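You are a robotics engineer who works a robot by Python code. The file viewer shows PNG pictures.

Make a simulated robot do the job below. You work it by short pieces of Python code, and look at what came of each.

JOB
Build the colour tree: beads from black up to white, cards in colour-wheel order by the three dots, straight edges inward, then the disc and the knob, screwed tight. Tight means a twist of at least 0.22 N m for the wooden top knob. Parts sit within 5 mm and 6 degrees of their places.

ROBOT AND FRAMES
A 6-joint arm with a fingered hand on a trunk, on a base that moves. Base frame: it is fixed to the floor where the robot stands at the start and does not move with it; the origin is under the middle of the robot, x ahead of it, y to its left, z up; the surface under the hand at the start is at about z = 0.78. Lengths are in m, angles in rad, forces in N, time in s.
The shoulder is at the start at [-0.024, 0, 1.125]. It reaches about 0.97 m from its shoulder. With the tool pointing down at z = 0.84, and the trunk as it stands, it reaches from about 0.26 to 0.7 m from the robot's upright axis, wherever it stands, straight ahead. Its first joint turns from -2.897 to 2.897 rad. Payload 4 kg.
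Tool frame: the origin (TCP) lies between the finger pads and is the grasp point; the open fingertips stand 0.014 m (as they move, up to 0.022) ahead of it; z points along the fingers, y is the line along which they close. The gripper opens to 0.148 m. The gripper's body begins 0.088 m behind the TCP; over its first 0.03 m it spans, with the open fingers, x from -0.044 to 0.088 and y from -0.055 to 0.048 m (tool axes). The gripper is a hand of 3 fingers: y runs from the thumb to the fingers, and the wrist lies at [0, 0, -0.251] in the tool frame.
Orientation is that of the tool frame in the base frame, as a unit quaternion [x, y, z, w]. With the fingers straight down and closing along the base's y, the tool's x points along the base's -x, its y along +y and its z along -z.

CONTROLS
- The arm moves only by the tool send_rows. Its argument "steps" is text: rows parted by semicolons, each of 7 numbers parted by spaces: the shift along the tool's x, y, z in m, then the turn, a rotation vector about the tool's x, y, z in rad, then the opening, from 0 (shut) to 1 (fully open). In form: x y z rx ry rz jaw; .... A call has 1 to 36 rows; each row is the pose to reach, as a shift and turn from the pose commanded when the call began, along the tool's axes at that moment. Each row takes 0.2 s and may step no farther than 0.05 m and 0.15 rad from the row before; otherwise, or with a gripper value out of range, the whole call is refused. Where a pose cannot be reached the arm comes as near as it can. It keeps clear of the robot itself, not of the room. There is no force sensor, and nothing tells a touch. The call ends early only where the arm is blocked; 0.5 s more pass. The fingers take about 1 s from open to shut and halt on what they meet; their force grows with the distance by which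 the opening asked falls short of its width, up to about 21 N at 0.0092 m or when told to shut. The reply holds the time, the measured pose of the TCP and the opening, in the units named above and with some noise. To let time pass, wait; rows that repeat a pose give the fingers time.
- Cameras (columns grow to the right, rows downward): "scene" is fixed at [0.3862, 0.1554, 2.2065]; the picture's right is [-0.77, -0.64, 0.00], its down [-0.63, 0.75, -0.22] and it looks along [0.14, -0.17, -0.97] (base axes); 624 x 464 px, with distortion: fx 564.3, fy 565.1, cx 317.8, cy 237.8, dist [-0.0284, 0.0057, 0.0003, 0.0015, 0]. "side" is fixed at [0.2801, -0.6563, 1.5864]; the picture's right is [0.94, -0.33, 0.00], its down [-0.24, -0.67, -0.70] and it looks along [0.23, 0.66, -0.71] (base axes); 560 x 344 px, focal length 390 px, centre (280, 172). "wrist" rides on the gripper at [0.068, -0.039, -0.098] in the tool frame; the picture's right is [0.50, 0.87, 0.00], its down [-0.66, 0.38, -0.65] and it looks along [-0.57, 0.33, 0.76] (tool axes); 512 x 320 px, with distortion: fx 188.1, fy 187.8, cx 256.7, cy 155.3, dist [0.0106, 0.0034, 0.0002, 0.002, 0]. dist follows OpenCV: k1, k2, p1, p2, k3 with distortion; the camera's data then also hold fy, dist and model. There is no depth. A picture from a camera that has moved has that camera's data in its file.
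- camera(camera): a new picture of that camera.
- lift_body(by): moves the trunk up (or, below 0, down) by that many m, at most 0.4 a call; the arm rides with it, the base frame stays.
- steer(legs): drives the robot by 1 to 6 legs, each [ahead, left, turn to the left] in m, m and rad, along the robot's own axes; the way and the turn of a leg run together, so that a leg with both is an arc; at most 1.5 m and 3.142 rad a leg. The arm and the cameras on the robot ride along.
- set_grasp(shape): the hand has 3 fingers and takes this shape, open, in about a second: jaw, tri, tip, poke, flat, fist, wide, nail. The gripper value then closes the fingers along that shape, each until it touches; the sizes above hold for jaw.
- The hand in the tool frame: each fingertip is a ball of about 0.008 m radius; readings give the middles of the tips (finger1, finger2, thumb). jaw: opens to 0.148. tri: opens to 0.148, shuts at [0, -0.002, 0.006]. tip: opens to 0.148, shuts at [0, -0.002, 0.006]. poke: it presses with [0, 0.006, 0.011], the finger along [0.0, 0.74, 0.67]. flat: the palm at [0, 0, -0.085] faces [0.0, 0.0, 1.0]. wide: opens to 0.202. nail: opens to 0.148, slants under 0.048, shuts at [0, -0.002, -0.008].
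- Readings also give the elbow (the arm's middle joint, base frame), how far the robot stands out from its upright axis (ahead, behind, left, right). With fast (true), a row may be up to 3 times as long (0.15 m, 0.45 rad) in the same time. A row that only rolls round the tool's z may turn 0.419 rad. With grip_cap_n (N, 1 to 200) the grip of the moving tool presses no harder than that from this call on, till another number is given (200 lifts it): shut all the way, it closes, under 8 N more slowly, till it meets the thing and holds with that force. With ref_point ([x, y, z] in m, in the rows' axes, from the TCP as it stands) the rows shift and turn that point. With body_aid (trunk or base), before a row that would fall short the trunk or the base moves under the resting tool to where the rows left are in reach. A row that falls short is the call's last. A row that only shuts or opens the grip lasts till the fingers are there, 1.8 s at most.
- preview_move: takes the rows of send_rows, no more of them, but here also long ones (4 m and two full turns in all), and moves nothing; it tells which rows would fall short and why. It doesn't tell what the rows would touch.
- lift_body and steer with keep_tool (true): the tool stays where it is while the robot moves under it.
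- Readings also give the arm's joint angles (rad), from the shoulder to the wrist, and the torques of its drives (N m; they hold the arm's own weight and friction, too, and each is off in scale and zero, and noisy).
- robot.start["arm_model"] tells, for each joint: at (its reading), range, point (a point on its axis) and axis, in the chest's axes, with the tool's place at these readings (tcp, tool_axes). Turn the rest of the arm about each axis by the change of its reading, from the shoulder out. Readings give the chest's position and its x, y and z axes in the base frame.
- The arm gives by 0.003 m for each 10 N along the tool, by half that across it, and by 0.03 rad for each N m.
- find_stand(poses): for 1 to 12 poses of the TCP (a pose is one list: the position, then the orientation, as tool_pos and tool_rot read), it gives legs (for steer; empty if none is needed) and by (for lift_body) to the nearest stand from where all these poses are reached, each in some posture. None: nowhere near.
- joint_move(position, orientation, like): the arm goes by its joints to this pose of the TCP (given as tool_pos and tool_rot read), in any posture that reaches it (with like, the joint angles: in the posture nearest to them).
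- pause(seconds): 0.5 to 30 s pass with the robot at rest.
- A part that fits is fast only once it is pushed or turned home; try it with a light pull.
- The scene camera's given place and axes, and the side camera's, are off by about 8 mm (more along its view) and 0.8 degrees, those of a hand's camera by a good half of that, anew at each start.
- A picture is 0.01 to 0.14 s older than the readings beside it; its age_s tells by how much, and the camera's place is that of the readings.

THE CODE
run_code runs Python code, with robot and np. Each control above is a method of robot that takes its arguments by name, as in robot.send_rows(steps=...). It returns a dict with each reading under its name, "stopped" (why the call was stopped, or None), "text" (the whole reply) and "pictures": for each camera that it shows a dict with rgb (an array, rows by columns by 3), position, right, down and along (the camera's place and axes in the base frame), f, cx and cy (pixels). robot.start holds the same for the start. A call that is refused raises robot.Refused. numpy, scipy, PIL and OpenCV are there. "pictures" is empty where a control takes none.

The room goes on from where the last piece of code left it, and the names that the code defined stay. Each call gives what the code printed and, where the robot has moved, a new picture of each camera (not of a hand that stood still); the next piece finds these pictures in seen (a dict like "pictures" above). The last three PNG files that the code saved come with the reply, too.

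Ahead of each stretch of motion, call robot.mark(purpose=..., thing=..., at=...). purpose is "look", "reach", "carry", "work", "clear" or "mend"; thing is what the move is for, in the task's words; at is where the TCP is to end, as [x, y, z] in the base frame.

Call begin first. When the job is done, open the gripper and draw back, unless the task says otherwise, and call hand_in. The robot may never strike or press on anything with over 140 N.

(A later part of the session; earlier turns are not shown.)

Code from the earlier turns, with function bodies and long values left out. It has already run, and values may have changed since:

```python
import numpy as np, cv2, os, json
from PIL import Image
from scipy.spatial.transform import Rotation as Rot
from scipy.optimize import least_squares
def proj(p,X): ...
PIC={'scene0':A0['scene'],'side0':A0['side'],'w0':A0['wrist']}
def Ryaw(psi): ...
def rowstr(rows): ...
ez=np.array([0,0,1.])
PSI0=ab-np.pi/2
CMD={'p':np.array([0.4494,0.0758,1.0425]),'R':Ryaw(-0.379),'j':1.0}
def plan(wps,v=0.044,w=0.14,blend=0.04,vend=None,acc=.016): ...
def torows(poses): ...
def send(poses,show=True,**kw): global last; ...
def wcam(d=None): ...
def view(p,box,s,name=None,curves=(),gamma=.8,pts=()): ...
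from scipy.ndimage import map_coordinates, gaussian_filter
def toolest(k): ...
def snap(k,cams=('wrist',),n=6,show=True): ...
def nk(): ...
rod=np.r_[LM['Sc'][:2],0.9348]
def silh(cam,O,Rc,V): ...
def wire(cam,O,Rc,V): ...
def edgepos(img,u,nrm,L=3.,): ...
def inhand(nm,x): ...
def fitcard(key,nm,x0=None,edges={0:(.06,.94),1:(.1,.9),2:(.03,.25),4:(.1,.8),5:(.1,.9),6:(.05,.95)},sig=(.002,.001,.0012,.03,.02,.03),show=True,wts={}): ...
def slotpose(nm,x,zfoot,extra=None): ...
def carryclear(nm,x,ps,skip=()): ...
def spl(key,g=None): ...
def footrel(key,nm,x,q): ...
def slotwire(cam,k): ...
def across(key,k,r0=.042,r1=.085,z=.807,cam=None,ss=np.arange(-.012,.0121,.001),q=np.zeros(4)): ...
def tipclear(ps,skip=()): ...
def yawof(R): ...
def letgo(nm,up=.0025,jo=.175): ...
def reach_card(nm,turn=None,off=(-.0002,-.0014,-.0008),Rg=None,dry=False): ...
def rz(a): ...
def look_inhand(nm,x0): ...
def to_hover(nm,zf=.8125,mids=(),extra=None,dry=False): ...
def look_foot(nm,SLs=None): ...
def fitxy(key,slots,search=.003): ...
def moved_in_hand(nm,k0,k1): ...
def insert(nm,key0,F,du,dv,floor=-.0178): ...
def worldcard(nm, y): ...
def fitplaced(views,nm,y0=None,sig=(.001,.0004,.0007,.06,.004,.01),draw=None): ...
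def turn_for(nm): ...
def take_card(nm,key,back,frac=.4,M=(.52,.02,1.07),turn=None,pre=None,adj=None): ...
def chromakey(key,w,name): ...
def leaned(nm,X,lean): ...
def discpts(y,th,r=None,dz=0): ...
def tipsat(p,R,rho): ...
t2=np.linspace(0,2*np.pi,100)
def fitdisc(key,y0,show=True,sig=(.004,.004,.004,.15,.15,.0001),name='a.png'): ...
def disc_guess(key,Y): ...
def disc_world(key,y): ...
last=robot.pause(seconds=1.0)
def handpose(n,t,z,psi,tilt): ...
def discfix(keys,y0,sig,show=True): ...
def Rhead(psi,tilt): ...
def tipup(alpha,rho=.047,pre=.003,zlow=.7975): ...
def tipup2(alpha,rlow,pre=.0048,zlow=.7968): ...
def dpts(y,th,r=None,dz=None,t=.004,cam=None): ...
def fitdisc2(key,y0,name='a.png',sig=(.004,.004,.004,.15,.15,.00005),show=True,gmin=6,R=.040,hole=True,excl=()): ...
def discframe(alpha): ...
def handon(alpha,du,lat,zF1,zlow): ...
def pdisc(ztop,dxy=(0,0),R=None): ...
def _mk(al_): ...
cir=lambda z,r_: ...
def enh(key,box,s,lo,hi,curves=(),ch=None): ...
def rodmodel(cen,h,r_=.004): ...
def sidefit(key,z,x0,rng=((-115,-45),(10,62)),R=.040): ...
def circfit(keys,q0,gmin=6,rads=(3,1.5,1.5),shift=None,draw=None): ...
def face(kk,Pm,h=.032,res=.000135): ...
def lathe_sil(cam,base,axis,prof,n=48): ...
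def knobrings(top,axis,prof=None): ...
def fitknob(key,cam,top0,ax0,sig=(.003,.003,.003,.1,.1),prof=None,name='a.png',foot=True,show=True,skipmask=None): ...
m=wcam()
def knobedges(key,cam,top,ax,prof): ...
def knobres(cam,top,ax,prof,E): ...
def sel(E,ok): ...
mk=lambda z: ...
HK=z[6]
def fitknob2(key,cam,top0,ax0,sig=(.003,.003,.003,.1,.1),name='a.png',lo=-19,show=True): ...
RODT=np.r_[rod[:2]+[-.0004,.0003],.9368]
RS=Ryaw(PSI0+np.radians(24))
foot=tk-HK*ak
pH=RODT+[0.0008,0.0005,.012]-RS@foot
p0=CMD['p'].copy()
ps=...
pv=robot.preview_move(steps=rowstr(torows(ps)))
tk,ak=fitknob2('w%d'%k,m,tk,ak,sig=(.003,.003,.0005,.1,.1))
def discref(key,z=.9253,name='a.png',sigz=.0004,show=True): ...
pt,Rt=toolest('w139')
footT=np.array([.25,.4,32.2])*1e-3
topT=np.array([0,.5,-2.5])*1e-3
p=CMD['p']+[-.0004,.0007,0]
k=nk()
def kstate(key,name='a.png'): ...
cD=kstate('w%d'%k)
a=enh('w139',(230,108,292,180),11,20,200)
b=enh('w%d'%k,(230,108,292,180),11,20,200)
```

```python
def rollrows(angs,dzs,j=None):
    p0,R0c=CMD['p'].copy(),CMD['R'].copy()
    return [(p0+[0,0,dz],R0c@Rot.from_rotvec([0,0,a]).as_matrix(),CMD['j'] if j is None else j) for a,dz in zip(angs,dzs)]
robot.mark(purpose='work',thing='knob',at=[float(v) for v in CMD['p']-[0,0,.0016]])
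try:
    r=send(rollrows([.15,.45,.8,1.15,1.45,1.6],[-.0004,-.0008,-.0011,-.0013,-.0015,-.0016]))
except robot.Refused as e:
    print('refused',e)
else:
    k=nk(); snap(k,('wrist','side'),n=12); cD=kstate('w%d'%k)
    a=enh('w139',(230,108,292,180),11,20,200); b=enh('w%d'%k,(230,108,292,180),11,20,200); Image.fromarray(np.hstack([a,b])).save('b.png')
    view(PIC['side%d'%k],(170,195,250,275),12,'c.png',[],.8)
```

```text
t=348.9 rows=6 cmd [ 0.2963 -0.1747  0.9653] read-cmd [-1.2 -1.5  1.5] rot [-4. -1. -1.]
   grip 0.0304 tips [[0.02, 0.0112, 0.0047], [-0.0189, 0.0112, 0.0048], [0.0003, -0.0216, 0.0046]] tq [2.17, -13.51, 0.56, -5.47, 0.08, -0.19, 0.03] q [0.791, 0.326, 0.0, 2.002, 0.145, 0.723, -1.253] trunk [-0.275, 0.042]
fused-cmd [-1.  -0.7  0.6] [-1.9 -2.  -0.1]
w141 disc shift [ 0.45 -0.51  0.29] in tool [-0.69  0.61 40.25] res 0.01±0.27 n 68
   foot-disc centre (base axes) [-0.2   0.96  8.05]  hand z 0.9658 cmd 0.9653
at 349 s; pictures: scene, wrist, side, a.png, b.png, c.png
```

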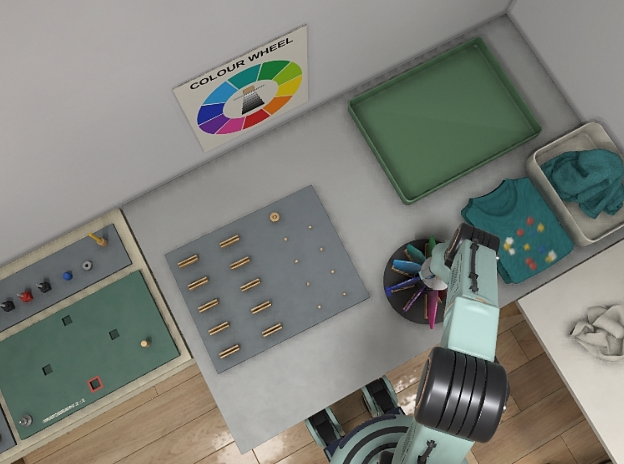

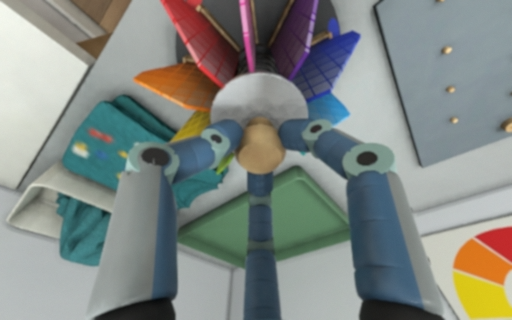

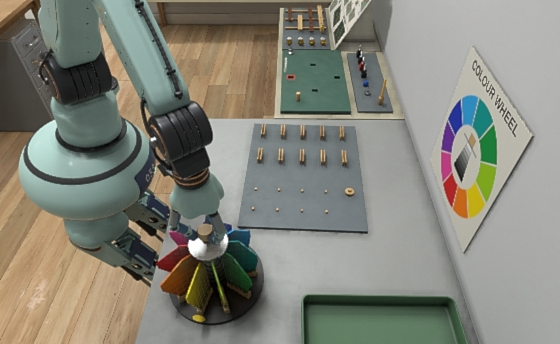

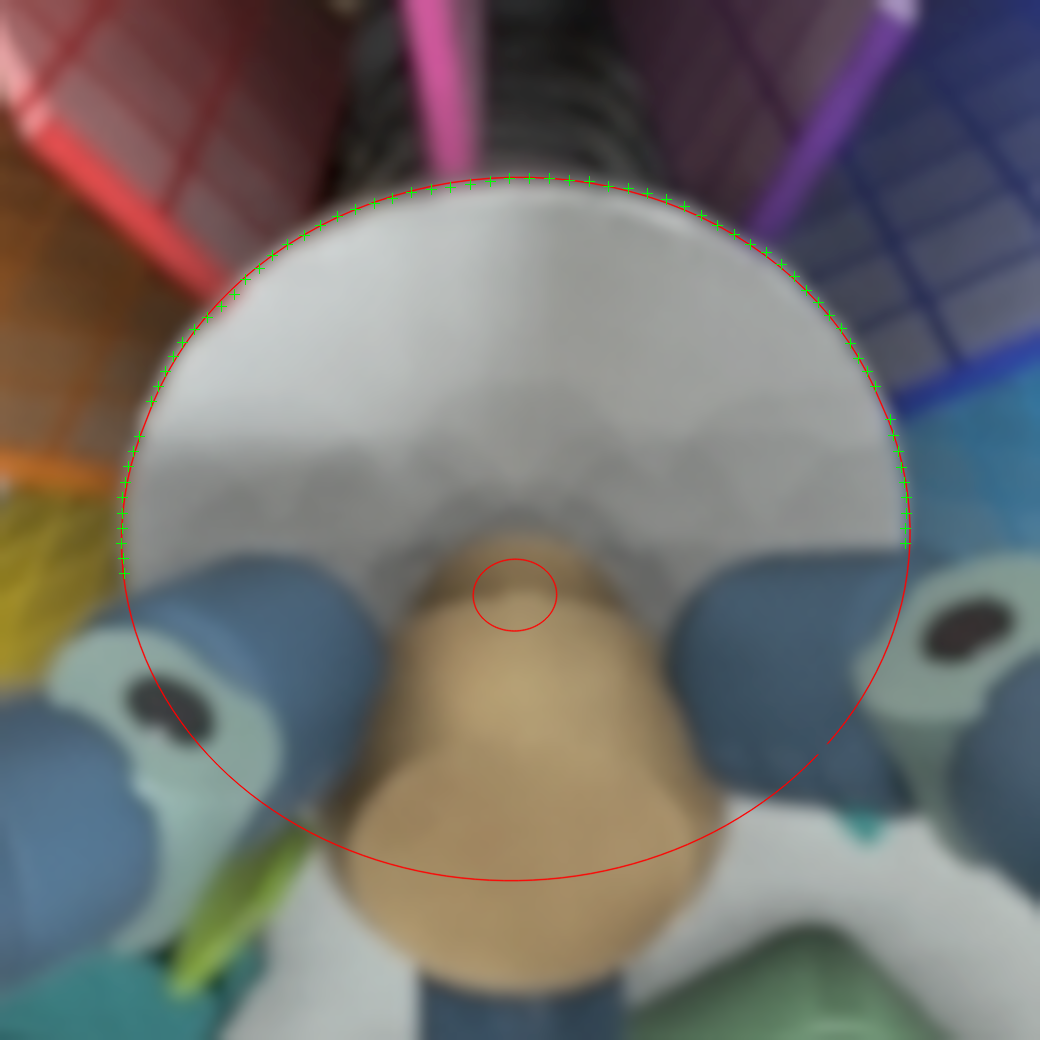

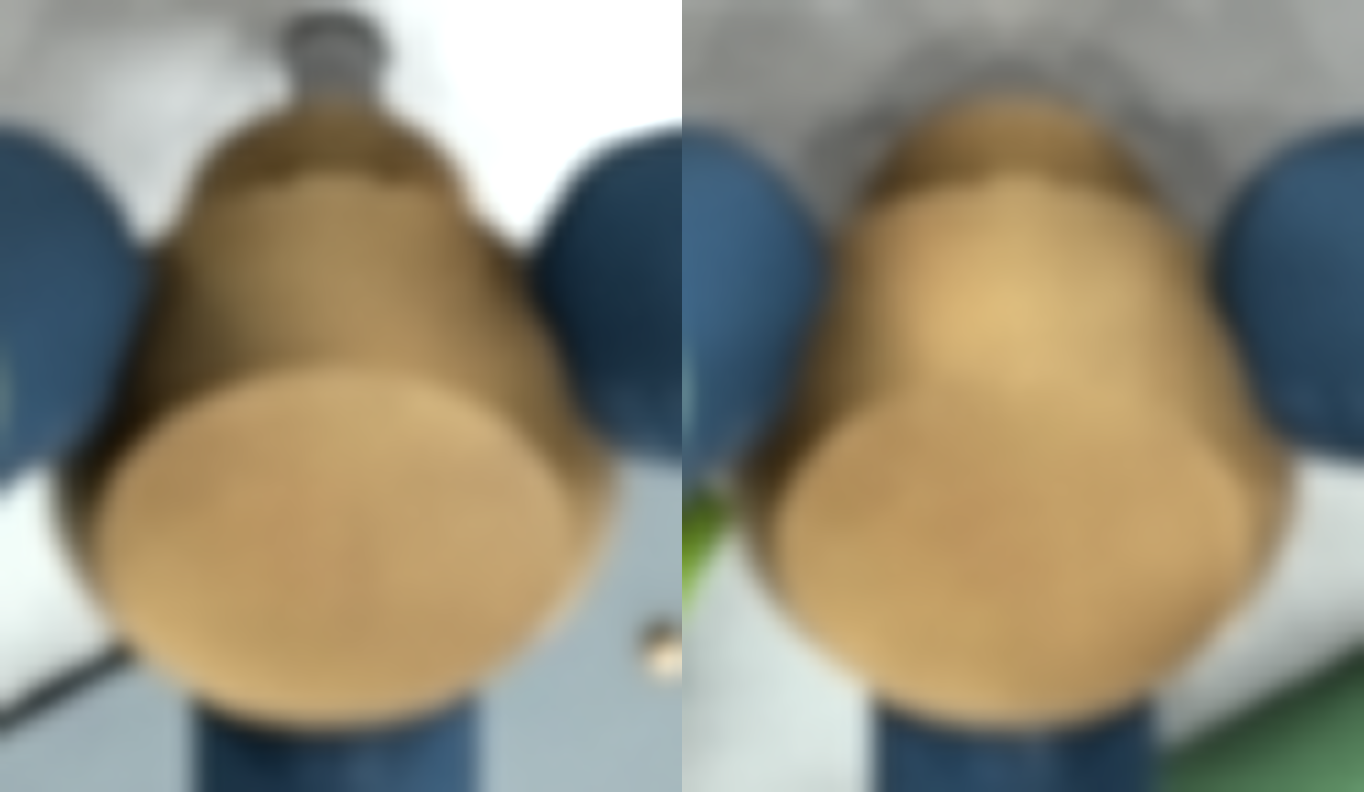

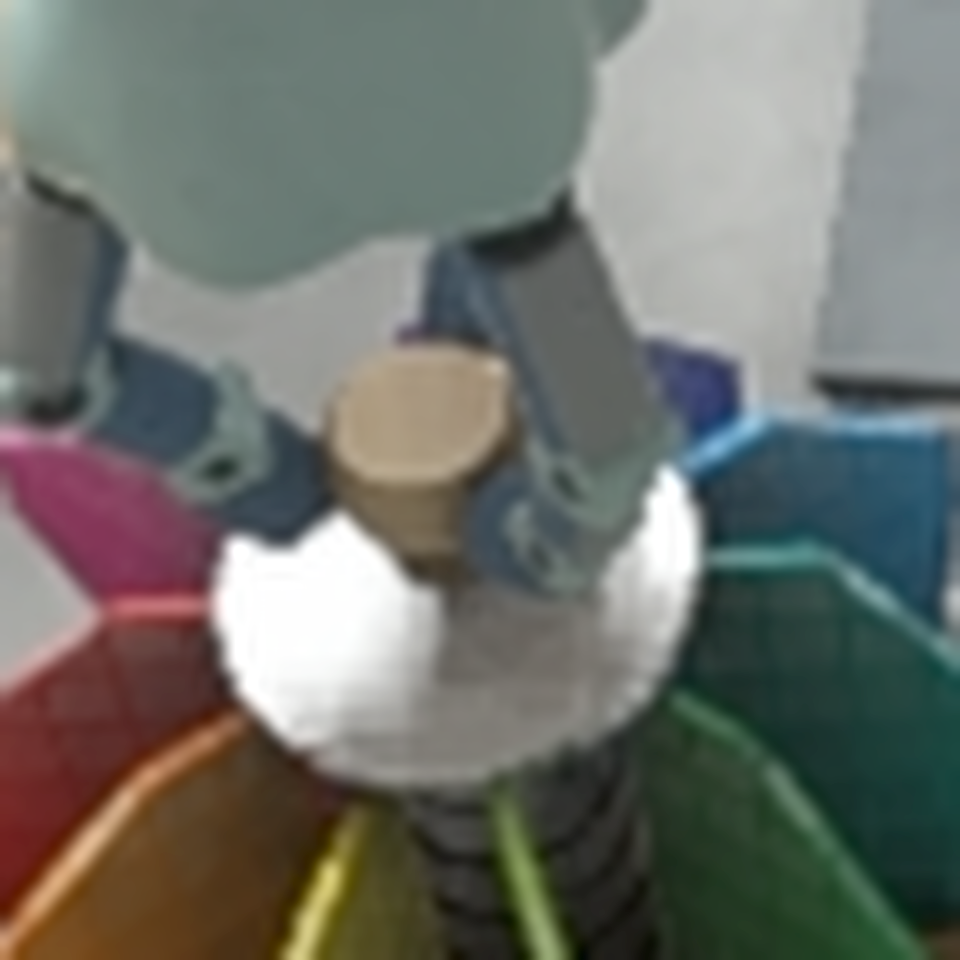

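```python
def stroke(total,dz,first=.2,step=.41,last_=.2,j=None):
    s=np.sign(total); T=abs(total); n=int(np.ceil((T-first-last_)/step)); a=np.r_[first,first+(T-first-last_)*np.arange(1,n+1)/n,T]
    return rollrows(s*a,dz*a/T,j)
def q7(): return last['joint angles'][6] if 'joint angles' in last else None
print([k_ for k_ in last])
robot.mark(purpose='work',thing='knob',at=[float(v) for v in CMD['p']-[0,0,.0025]])
r=send(stroke(4.13,-.0025))
k=nk(); snap(k,('wrist','side'),n=12); cD=kstate('w%d'%k)
a=enh('w139',(230,108,292,180),11,20,200); b=enh('w%d'%k,(230,108,292,180),11,20,200); Image.fromarray(np.hstack([a,b])).save('b.png')
view(PIC['side%d'%k],(170,195,250,275),12,'c.png',[],.8)
```

```text
['stopped', 'text', 'time', 'tool_pos', 'tool_rot', 'grip_width', 'shape', 'fingertips', 'joint angles', 'joint torques', 'elbow', "joints allow a turn about the tool's z of", 'trunk travel left (down, up)', 'robot x, y, heading', 'stands out', 'chest position', 'chest axes', 'pictures']
t=351.8 rows=12 cmd [ 0.2963 -0.1747  0.9628] read-cmd [ 0.1 -1.1  0.3] rot [-3. -3.  2.]
   grip 0.0304 tips [[0.02, 0.0112, 0.0047], [-0.0177, 0.0108, 0.0053], [0.0003, -0.0216, 0.0046]] tq [1.43, -14.89, 0.6, -6.64, 0.13, -0.18, 0.01] q [0.791, 0.333, 0.0, 2.004, 0.148, 0.714, 2.873] trunk [-0.275, 0.042]
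fused-cmd [-0.8 -1.  -0.5] [-2.4 -3.2  1.1]
w142 disc shift [-0.18  0.39 -0.62] in tool [-0.02  0.61 37.56] res 0.00±0.22 n 70
   foot-disc centre (base axes) [-0.14 -0.31  5.36]  hand z 0.9622 cmd 0.9628
at 352 s; pictures: scene, wrist, side, a.png, b.png, c.png
```

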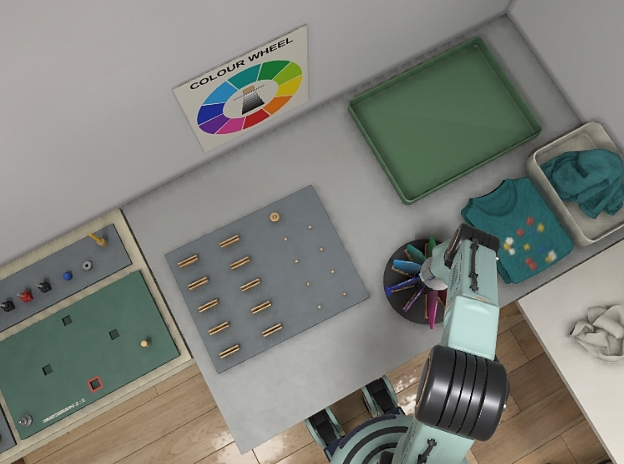

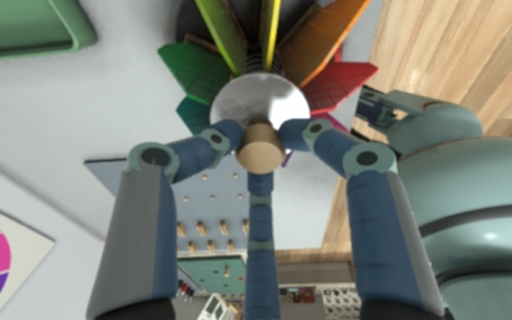

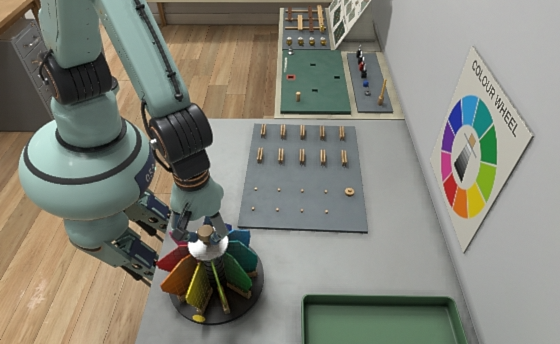

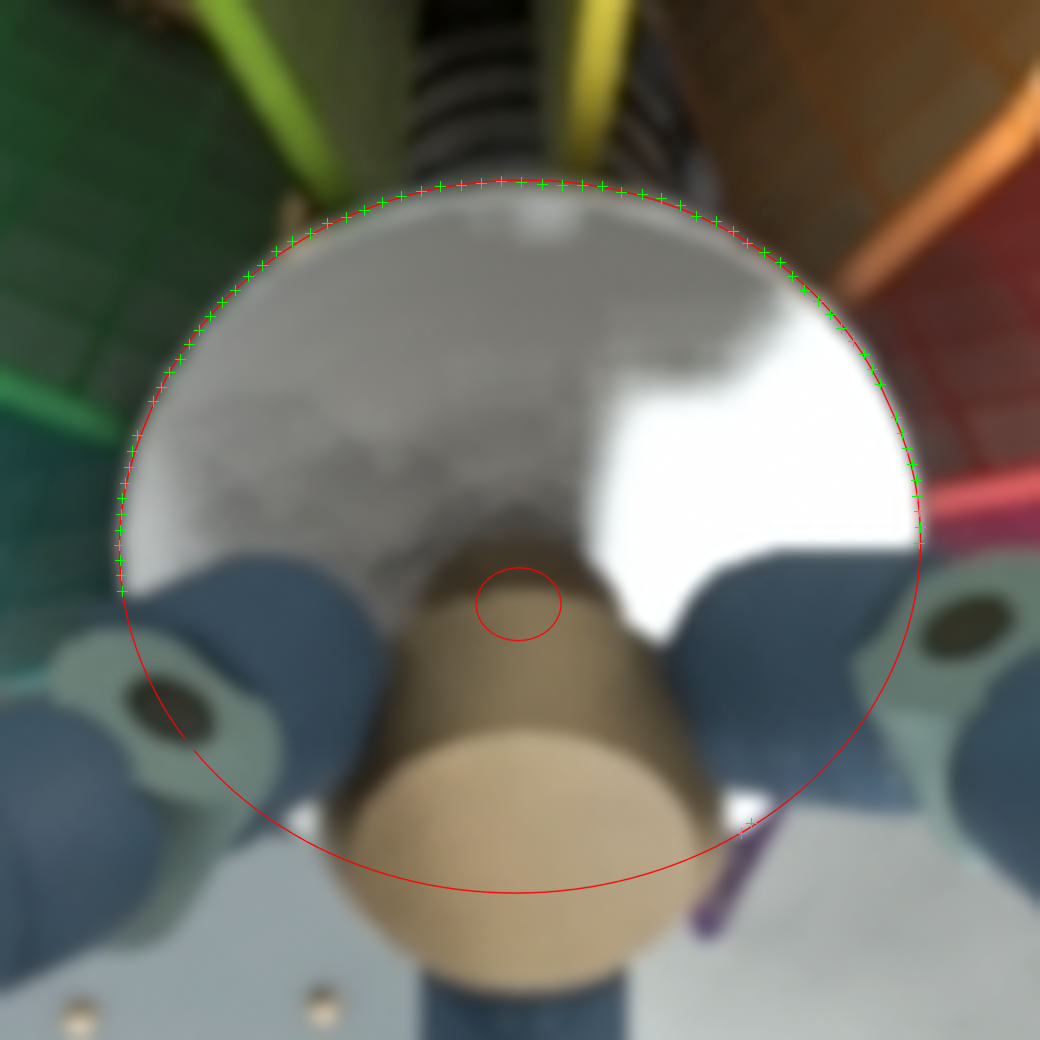

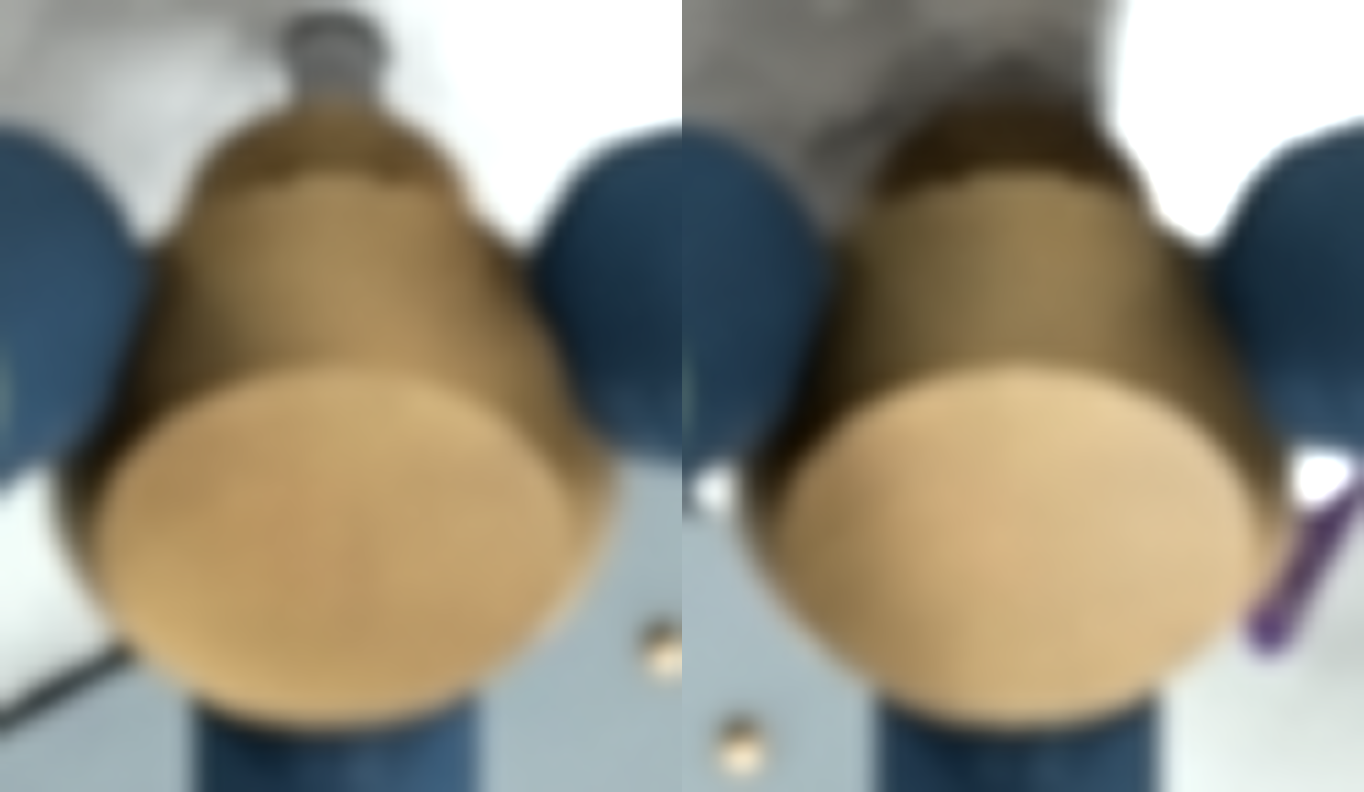

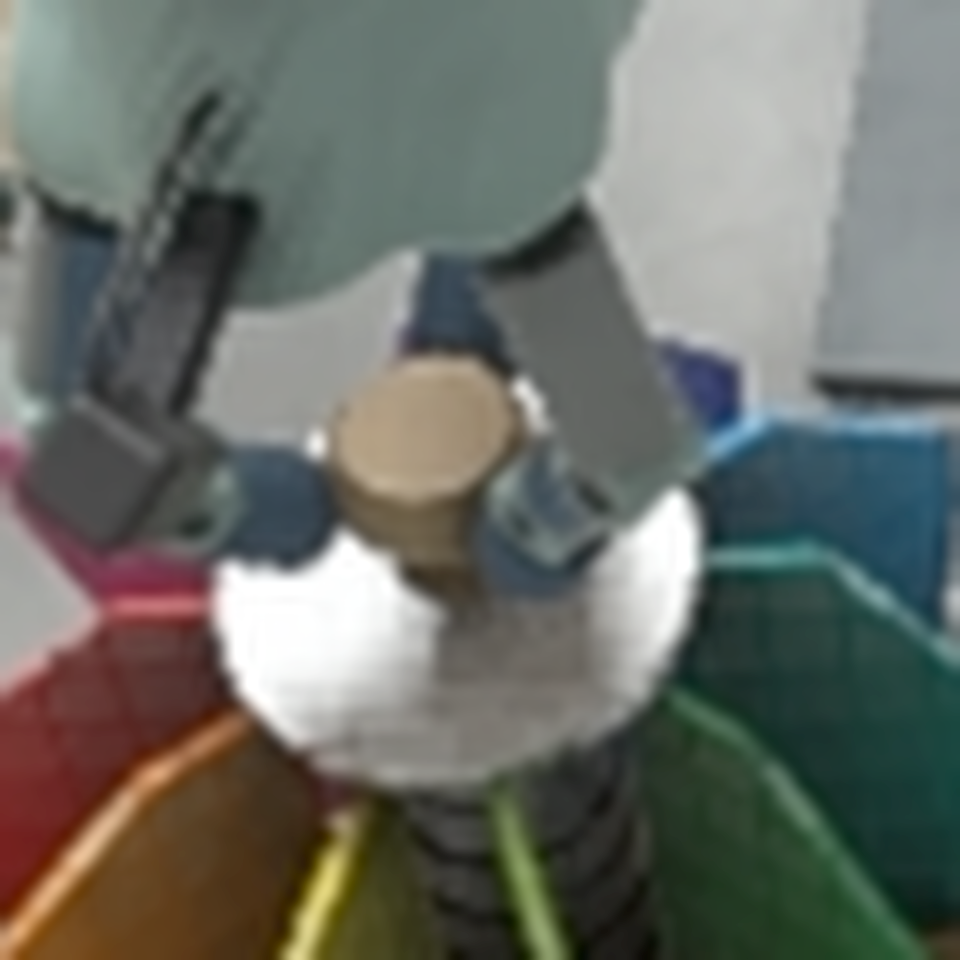

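```python
robot.mark(purpose='work',thing='knob',at=[float(v) for v in CMD['p']+[0,0,.002]])
r=send(rollrows([0,0],[.0012,.002]))
k=nk(); snap(k,('wrist',),n=12); cD=kstate('w%d'%k,name=None)
def imshift(k1,k2,box):
    x0,y0,x1,y1=box; a=PIC[k1]['f32'][y0:y1,x0:x1].mean(2).astype(np.float32); b=PIC[k2]['f32'][y0:y1,x0:x1].mean(2).astype(np.float32)
    w=np.eye(2,3,dtype=np.float32); cc,w=cv2.findTransformECC(a,b,w,cv2.MOTION_TRANSLATION,(3,100,1e-6),None,1); return w[:,2].round(2),round(cc,4)
print('disc near rim',imshift('w142','w%d'%k,(225,62,295,95)),'knob top',imshift('w142','w%d'%k,(244,135,276,160)))
```

```text
t=352.4 rows=2 cmd [ 0.2963 -0.1747  0.9648] read-cmd [ 0.3 -1.3 -1.3] rot [ 1. -4.  5.]
   grip 0.0307 tips [[0.02, 0.0112, 0.0047], [-0.0177, 0.0108, 0.0053], [-0.0007, -0.0211, 0.005]] tq [0.42, -18.28, 0.66, -7.55, 0.44, 0.05, 0.07] q [0.791, 0.332, 0.0, 2.002, 0.147, 0.716, 2.871] trunk [-0.275, 0.042]
fused-cmd [-0.4 -1.3 -2.1] [-1.1 -3.1  3.5]
w143 disc shift [ 0.14  0.34 -0.46] in tool [-0.1   0.82 37.78] res 0.01±0.23 n 70
   foot-disc centre (base axes) [-0.09 -0.54  5.58]  hand z 0.9626 cmd 0.9648
disc near rim (array([0.3 , 0.14], dtype=float32), 0.9885) knob top (array([0.34, 0.03], dtype=float32), 0.9727)
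at 352 s; pictures: scene, wrist, side
```

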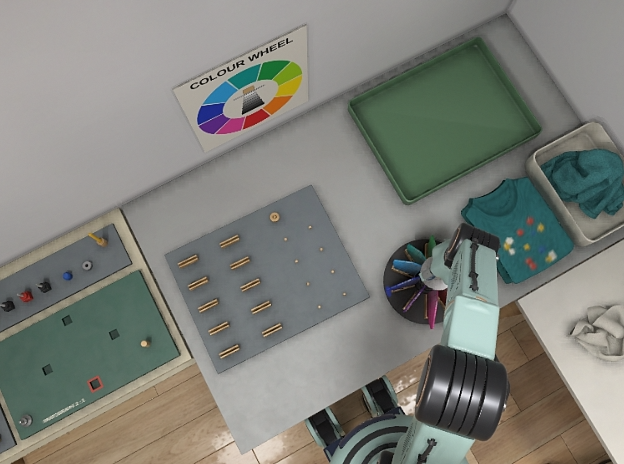

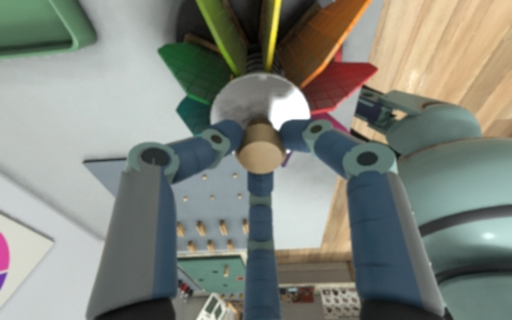

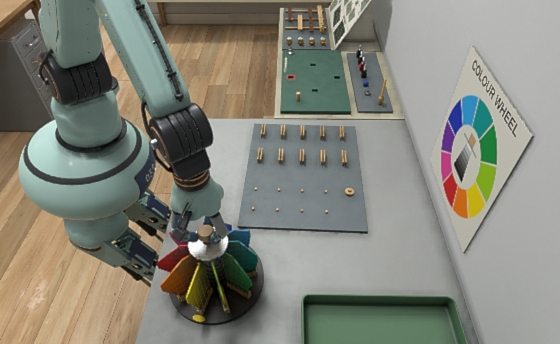

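```python
robot.mark(purpose='work',thing='knob',at=[.2963,-.175,.9622])
jo=.052/.148
ps=[(CMD['p'].copy(),CMD['R'].copy(),jo)]
bk=stroke(-5.74,-.0026,first=.25,last_=.25,j=jo)
n=len(bk); bk=[(p+np.array([0,-.0003,0])*(i+1)/n,R,(jo if i<n-2 else .043/.148)) for i,(p,R,j) in enumerate(bk)]
ps+=bk
r=send(ps)
k=nk(); snap(k,('wrist',),n=12); cD=kstate('w%d'%k,name=None)
tk2,ak2=fitknob2('w%d'%k,m,topT,np.array([0,0,-1.]),sig=(.003,.003,.001,.003,.003))
```

```text
t=356.9 rows=16 cmd [ 0.2963 -0.175   0.9622] read-cmd [ 0.3 -0.6  1.4] rot [0. 0. 6.]
   grip 0.0423 tips [[0.0209, 0.0119, 0.0034], [-0.0209, 0.0125, 0.0042], [0.0, -0.0267, 0.0043]] tq [2.09, -14.71, 0.59, -5.76, 0.08, -0.32, 0.05] q [0.789, 0.335, 0.0, 1.998, 0.143, 0.721, -2.864] trunk [-0.275, 0.042]
fused-cmd [-0.2 -0.9  0.5] [0.8 0.4 4.5]
w144 disc shift [ 0.72 -0.09  0.71] in tool [-0.15  0.15 36.65] res -0.01±0.26 n 64
   foot-disc centre (base axes) [-0.4   0.24  4.45]  hand z 0.9627 cmd 0.9622
w144 top [-0.86  0.72 -1.12] foot [-0.88  0.69 33.58] axis [ 0.0004  0.0007 -1.    ] res -0.00±0.35 n 55+19
at 357 s; pictures: scene, wrist, side, a.png
```

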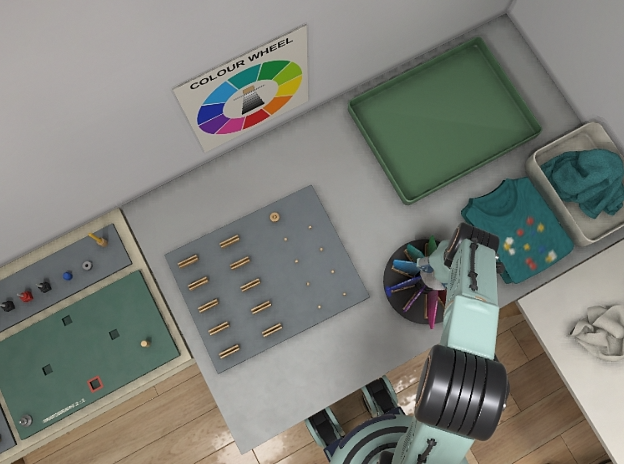

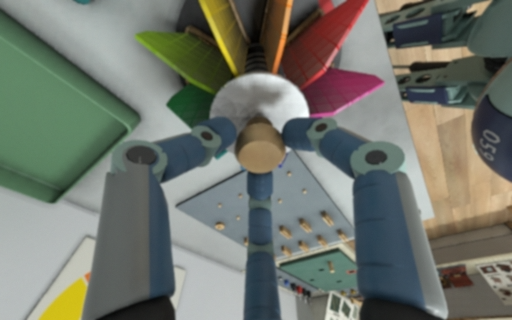

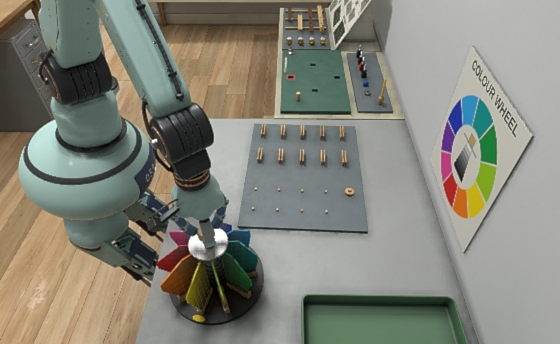

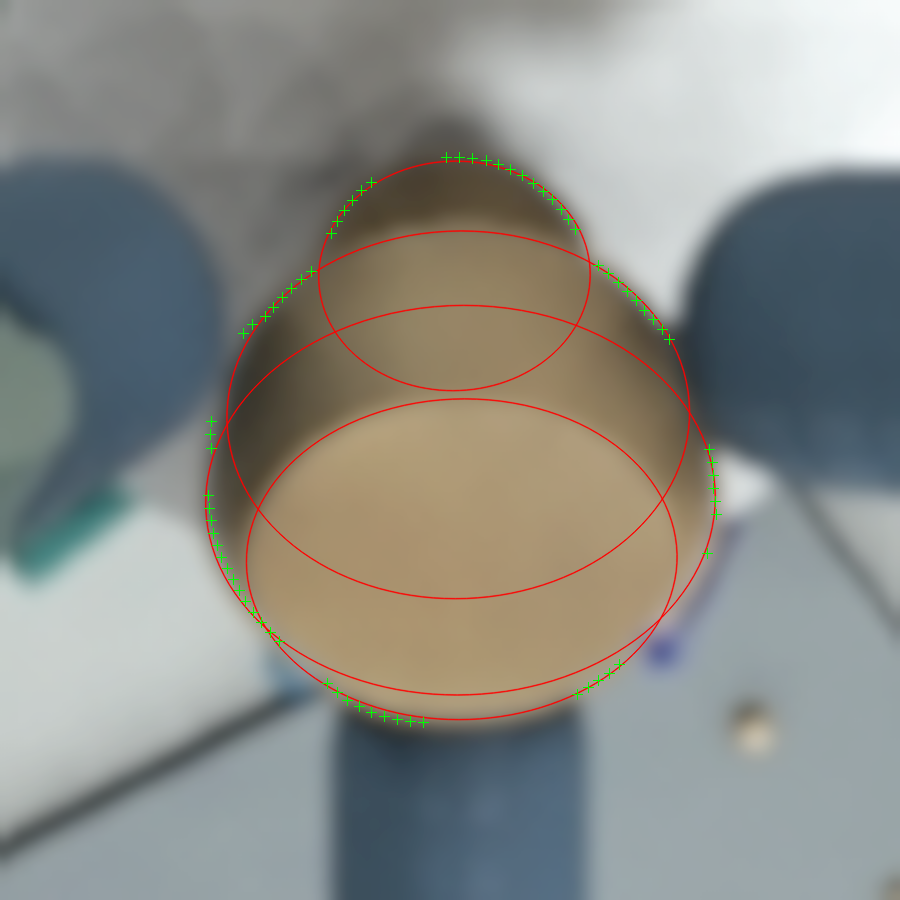

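```python
robot.mark(purpose='work',thing='knob',at=[float(v) for v in CMD['p']-[0,0,.003]])
ps=[(CMD['p'].copy(),CMD['R'].copy(),0.)]+stroke(3.9,-.0028,j=0.)
r=send(ps,grip_cap_n=9)
k=nk(); snap(k,('wrist','side'),n=12); cD=kstate('w%d'%k)
view(PIC['side%d'%k],(170,195,250,275),12,'c.png',[],.8)
```

```text
t=360.6 rows=12 cmd [ 0.2963 -0.175   0.9594] read-cmd [-1.5 -0.9  2.4] rot [ 1.  2. -6.]
   grip 0.0296 tips [[0.0191, 0.0108, 0.0052], [-0.0186, 0.0113, 0.006], [0.0005, -0.0218, 0.0059]] tq [1.25, -13.36, 0.67, -4.58, 0.02, -0.24, 0.07] q [0.789, 0.339, 0.0, 2.0, 0.141, 0.714, 1.049] trunk [-0.275, 0.042]
fused-cmd [-1.6 -1.   1.1] [-0.7  1.8 -7.3]
w145 disc shift [-1.31 -0.9  -0.43] in tool [ 0.02  0.64 35.6 ] res 0.03±0.31 n 68
   foot-disc centre (base axes) [0.34 0.03 3.4 ]  hand z 0.9605 cmd 0.9594
at 361 s; pictures: scene, wrist, side, a.png, c.png
```

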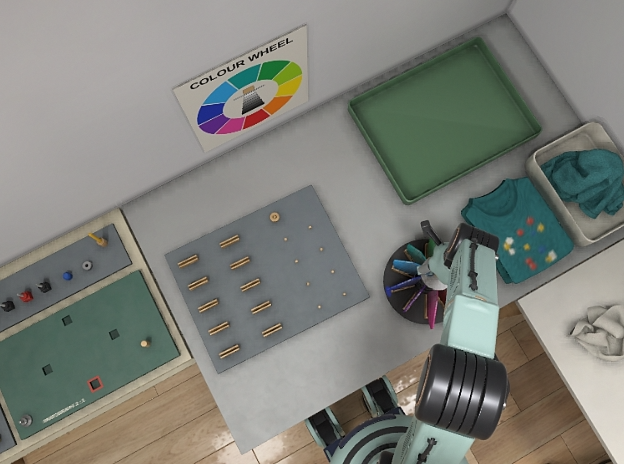

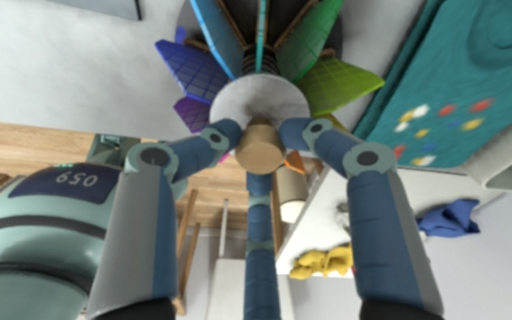

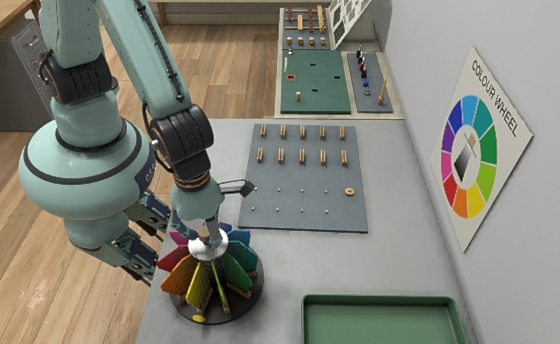

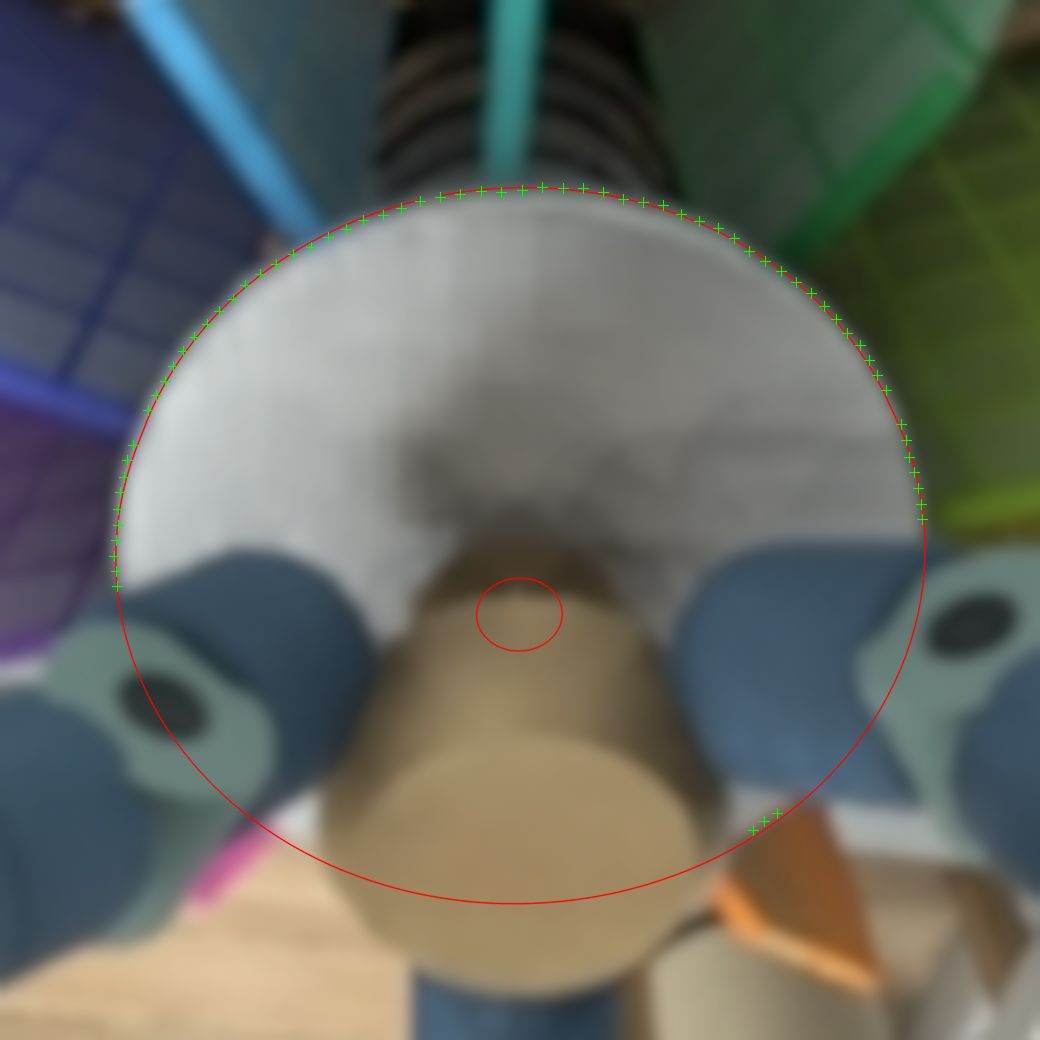

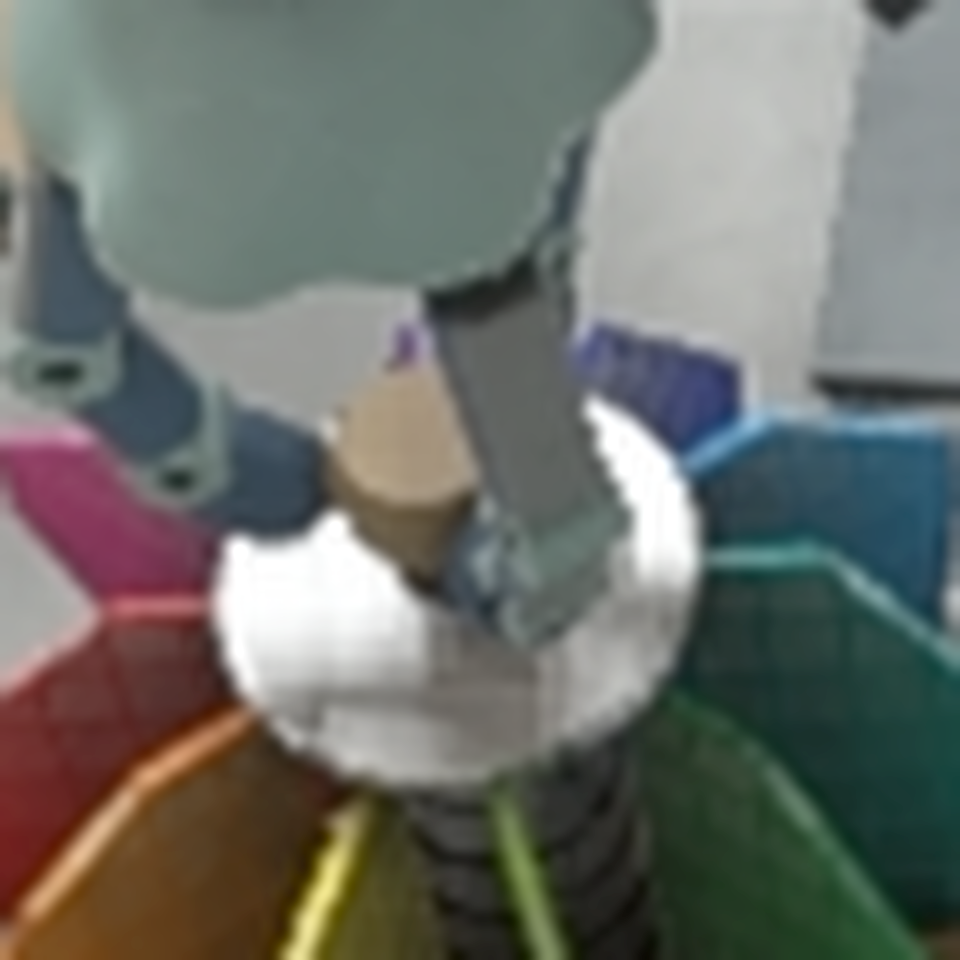

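```python
robot.mark(purpose='work',thing='knob',at=[float(v) for v in CMD['p']-[0,0,.0004]])
r=send(stroke(1.83,-.0004,j=0.))
k=nk(); snap(k,('wrist','side'),n=12); cD=kstate('w%d'%k)
print('knob top vs w142',imshift('w142','w%d'%k,(244,135,276,160)),'disc rim',imshift('w142','w%d'%k,(225,62,295,95)))
```

```text
t=362.1 rows=6 cmd [ 0.2963 -0.175   0.959 ] read-cmd [-1.3 -0.5  2.5] rot [-1. -4. -3.]
   grip 0.0296 tips [[0.0191, 0.0108, 0.0052], [-0.0194, 0.0105, 0.0057], [0.0005, -0.0218, 0.0059]] tq [1.51, -13.11, 0.55, -4.74, -0.09, -0.16, -0.01] q [0.791, 0.337, 0.0, 2.004, 0.15, 0.71, 2.862] trunk [-0.275, 0.042]
fused-cmd [-1.1 -0.4  1.3] [-0.9 -4.6 -1. ]
w146 disc shift [-0.51  0.54 -0.98] in tool [ 0.08  0.47 35.96] res 0.02±0.23 n 70
   foot-disc centre (base axes) [-0.13 -0.14  3.76]  hand z 0.9603 cmd 0.9590
knob top vs w142 (array([-0.45,  0.37], dtype=float32), 0.9534) disc rim (array([0.69, 0.59], dtype=float32), 0.9809)
at 362 s; pictures: scene, wrist, side, a.png
```

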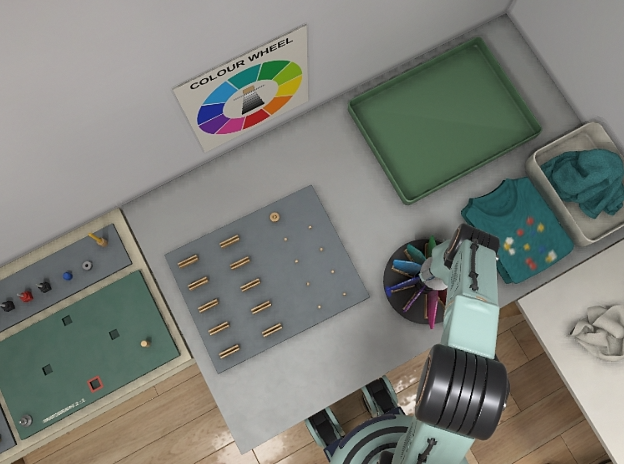

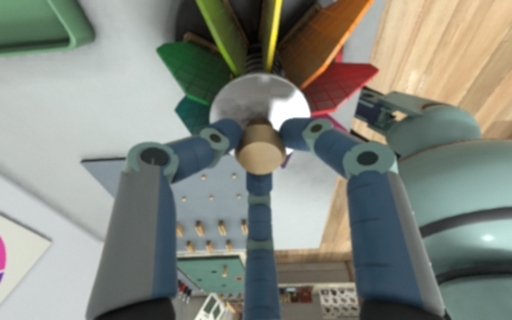

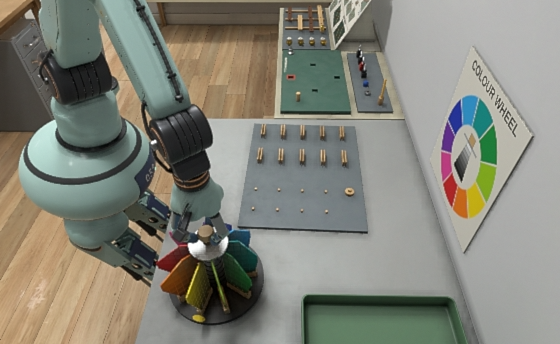

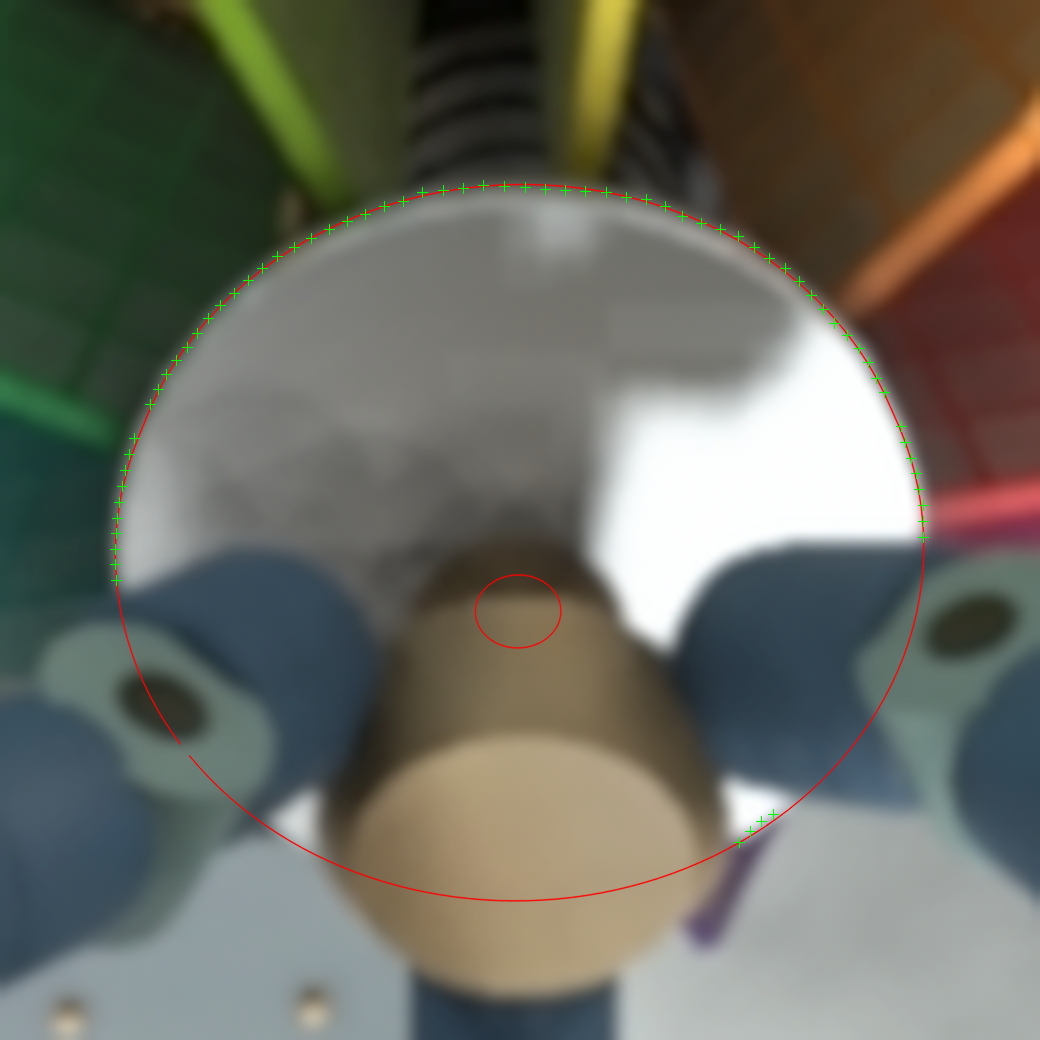

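```python
def cycle(zgrip,turn=5.73,feed=-.0012,cap=9):
    jo=.052/.148; p0=CMD['p'].copy(); Rc=CMD['R'].copy(); back=-(last['joint angles'][6]+2.865)
    ps=[(p0,Rc,jo)]+stroke(back,zgrip-p0[2],first=.25,last_=.25,j=jo)
    keep=dict(CMD); CMD['p'],CMD['R']=ps[-1][0].copy(),ps[-1][1].copy()
    ps+=[(CMD['p'].copy(),CMD['R'].copy(),0.)]+stroke(turn,feed,j=0.)
    CMD.update(keep); assert len(ps)<=36
    robot.mark(purpose='work',thing='knob',at=[float(v) for v in ps[-1][0]])
    return send(ps,grip_cap_n=cap)
def kcheck(ref='w142'):
    k=nk(); snap(k,('wrist','side'),n=12); cD=kstate('w%d'%k)
    s=imshift(ref,'w%d'%k,(244,135,276,160)); print('knob top vs',ref,s,' gap ~%.2f'%((cD[2]-footT[2])*1e3+s[0][1]*.95)); return k
r=cycle(.9598); k=kcheck()
```

```text
t=371.5 rows=33 cmd [ 0.2963 -0.175   0.9586] read-cmd [-0.5  0.3  0.7] rot [ 2. -1. -2.]
   grip 0.0284 tips [[0.0193, 0.0109, 0.0056], [-0.0195, 0.0107, 0.006], [-0.0003, -0.0228, 0.0058]] tq [1.91, -14.64, 0.55, -5.7, 0.03, -0.33, 0.07] q [0.789, 0.342, 0.0, 2.002, 0.148, 0.709, 2.873] trunk [-0.275, 0.042]
fused-cmd [-0.7 -0.2  0.1] [ 1.  -1.5 -4.6]
w147 disc shift [-0.15  0.78 -0.71] in tool [ 0.09  0.38 34.13] res 0.03±0.31 n 69
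   foot-disc centre (base axes) [-0.15 -0.07  1.93]  hand z 0.9587 cmd 0.9586
knob top vs w142 (array([-0.49,  1.18], dtype=float32), 0.989)  gap ~3.05
at 371 s; pictures: scene, wrist, side, a.png
```

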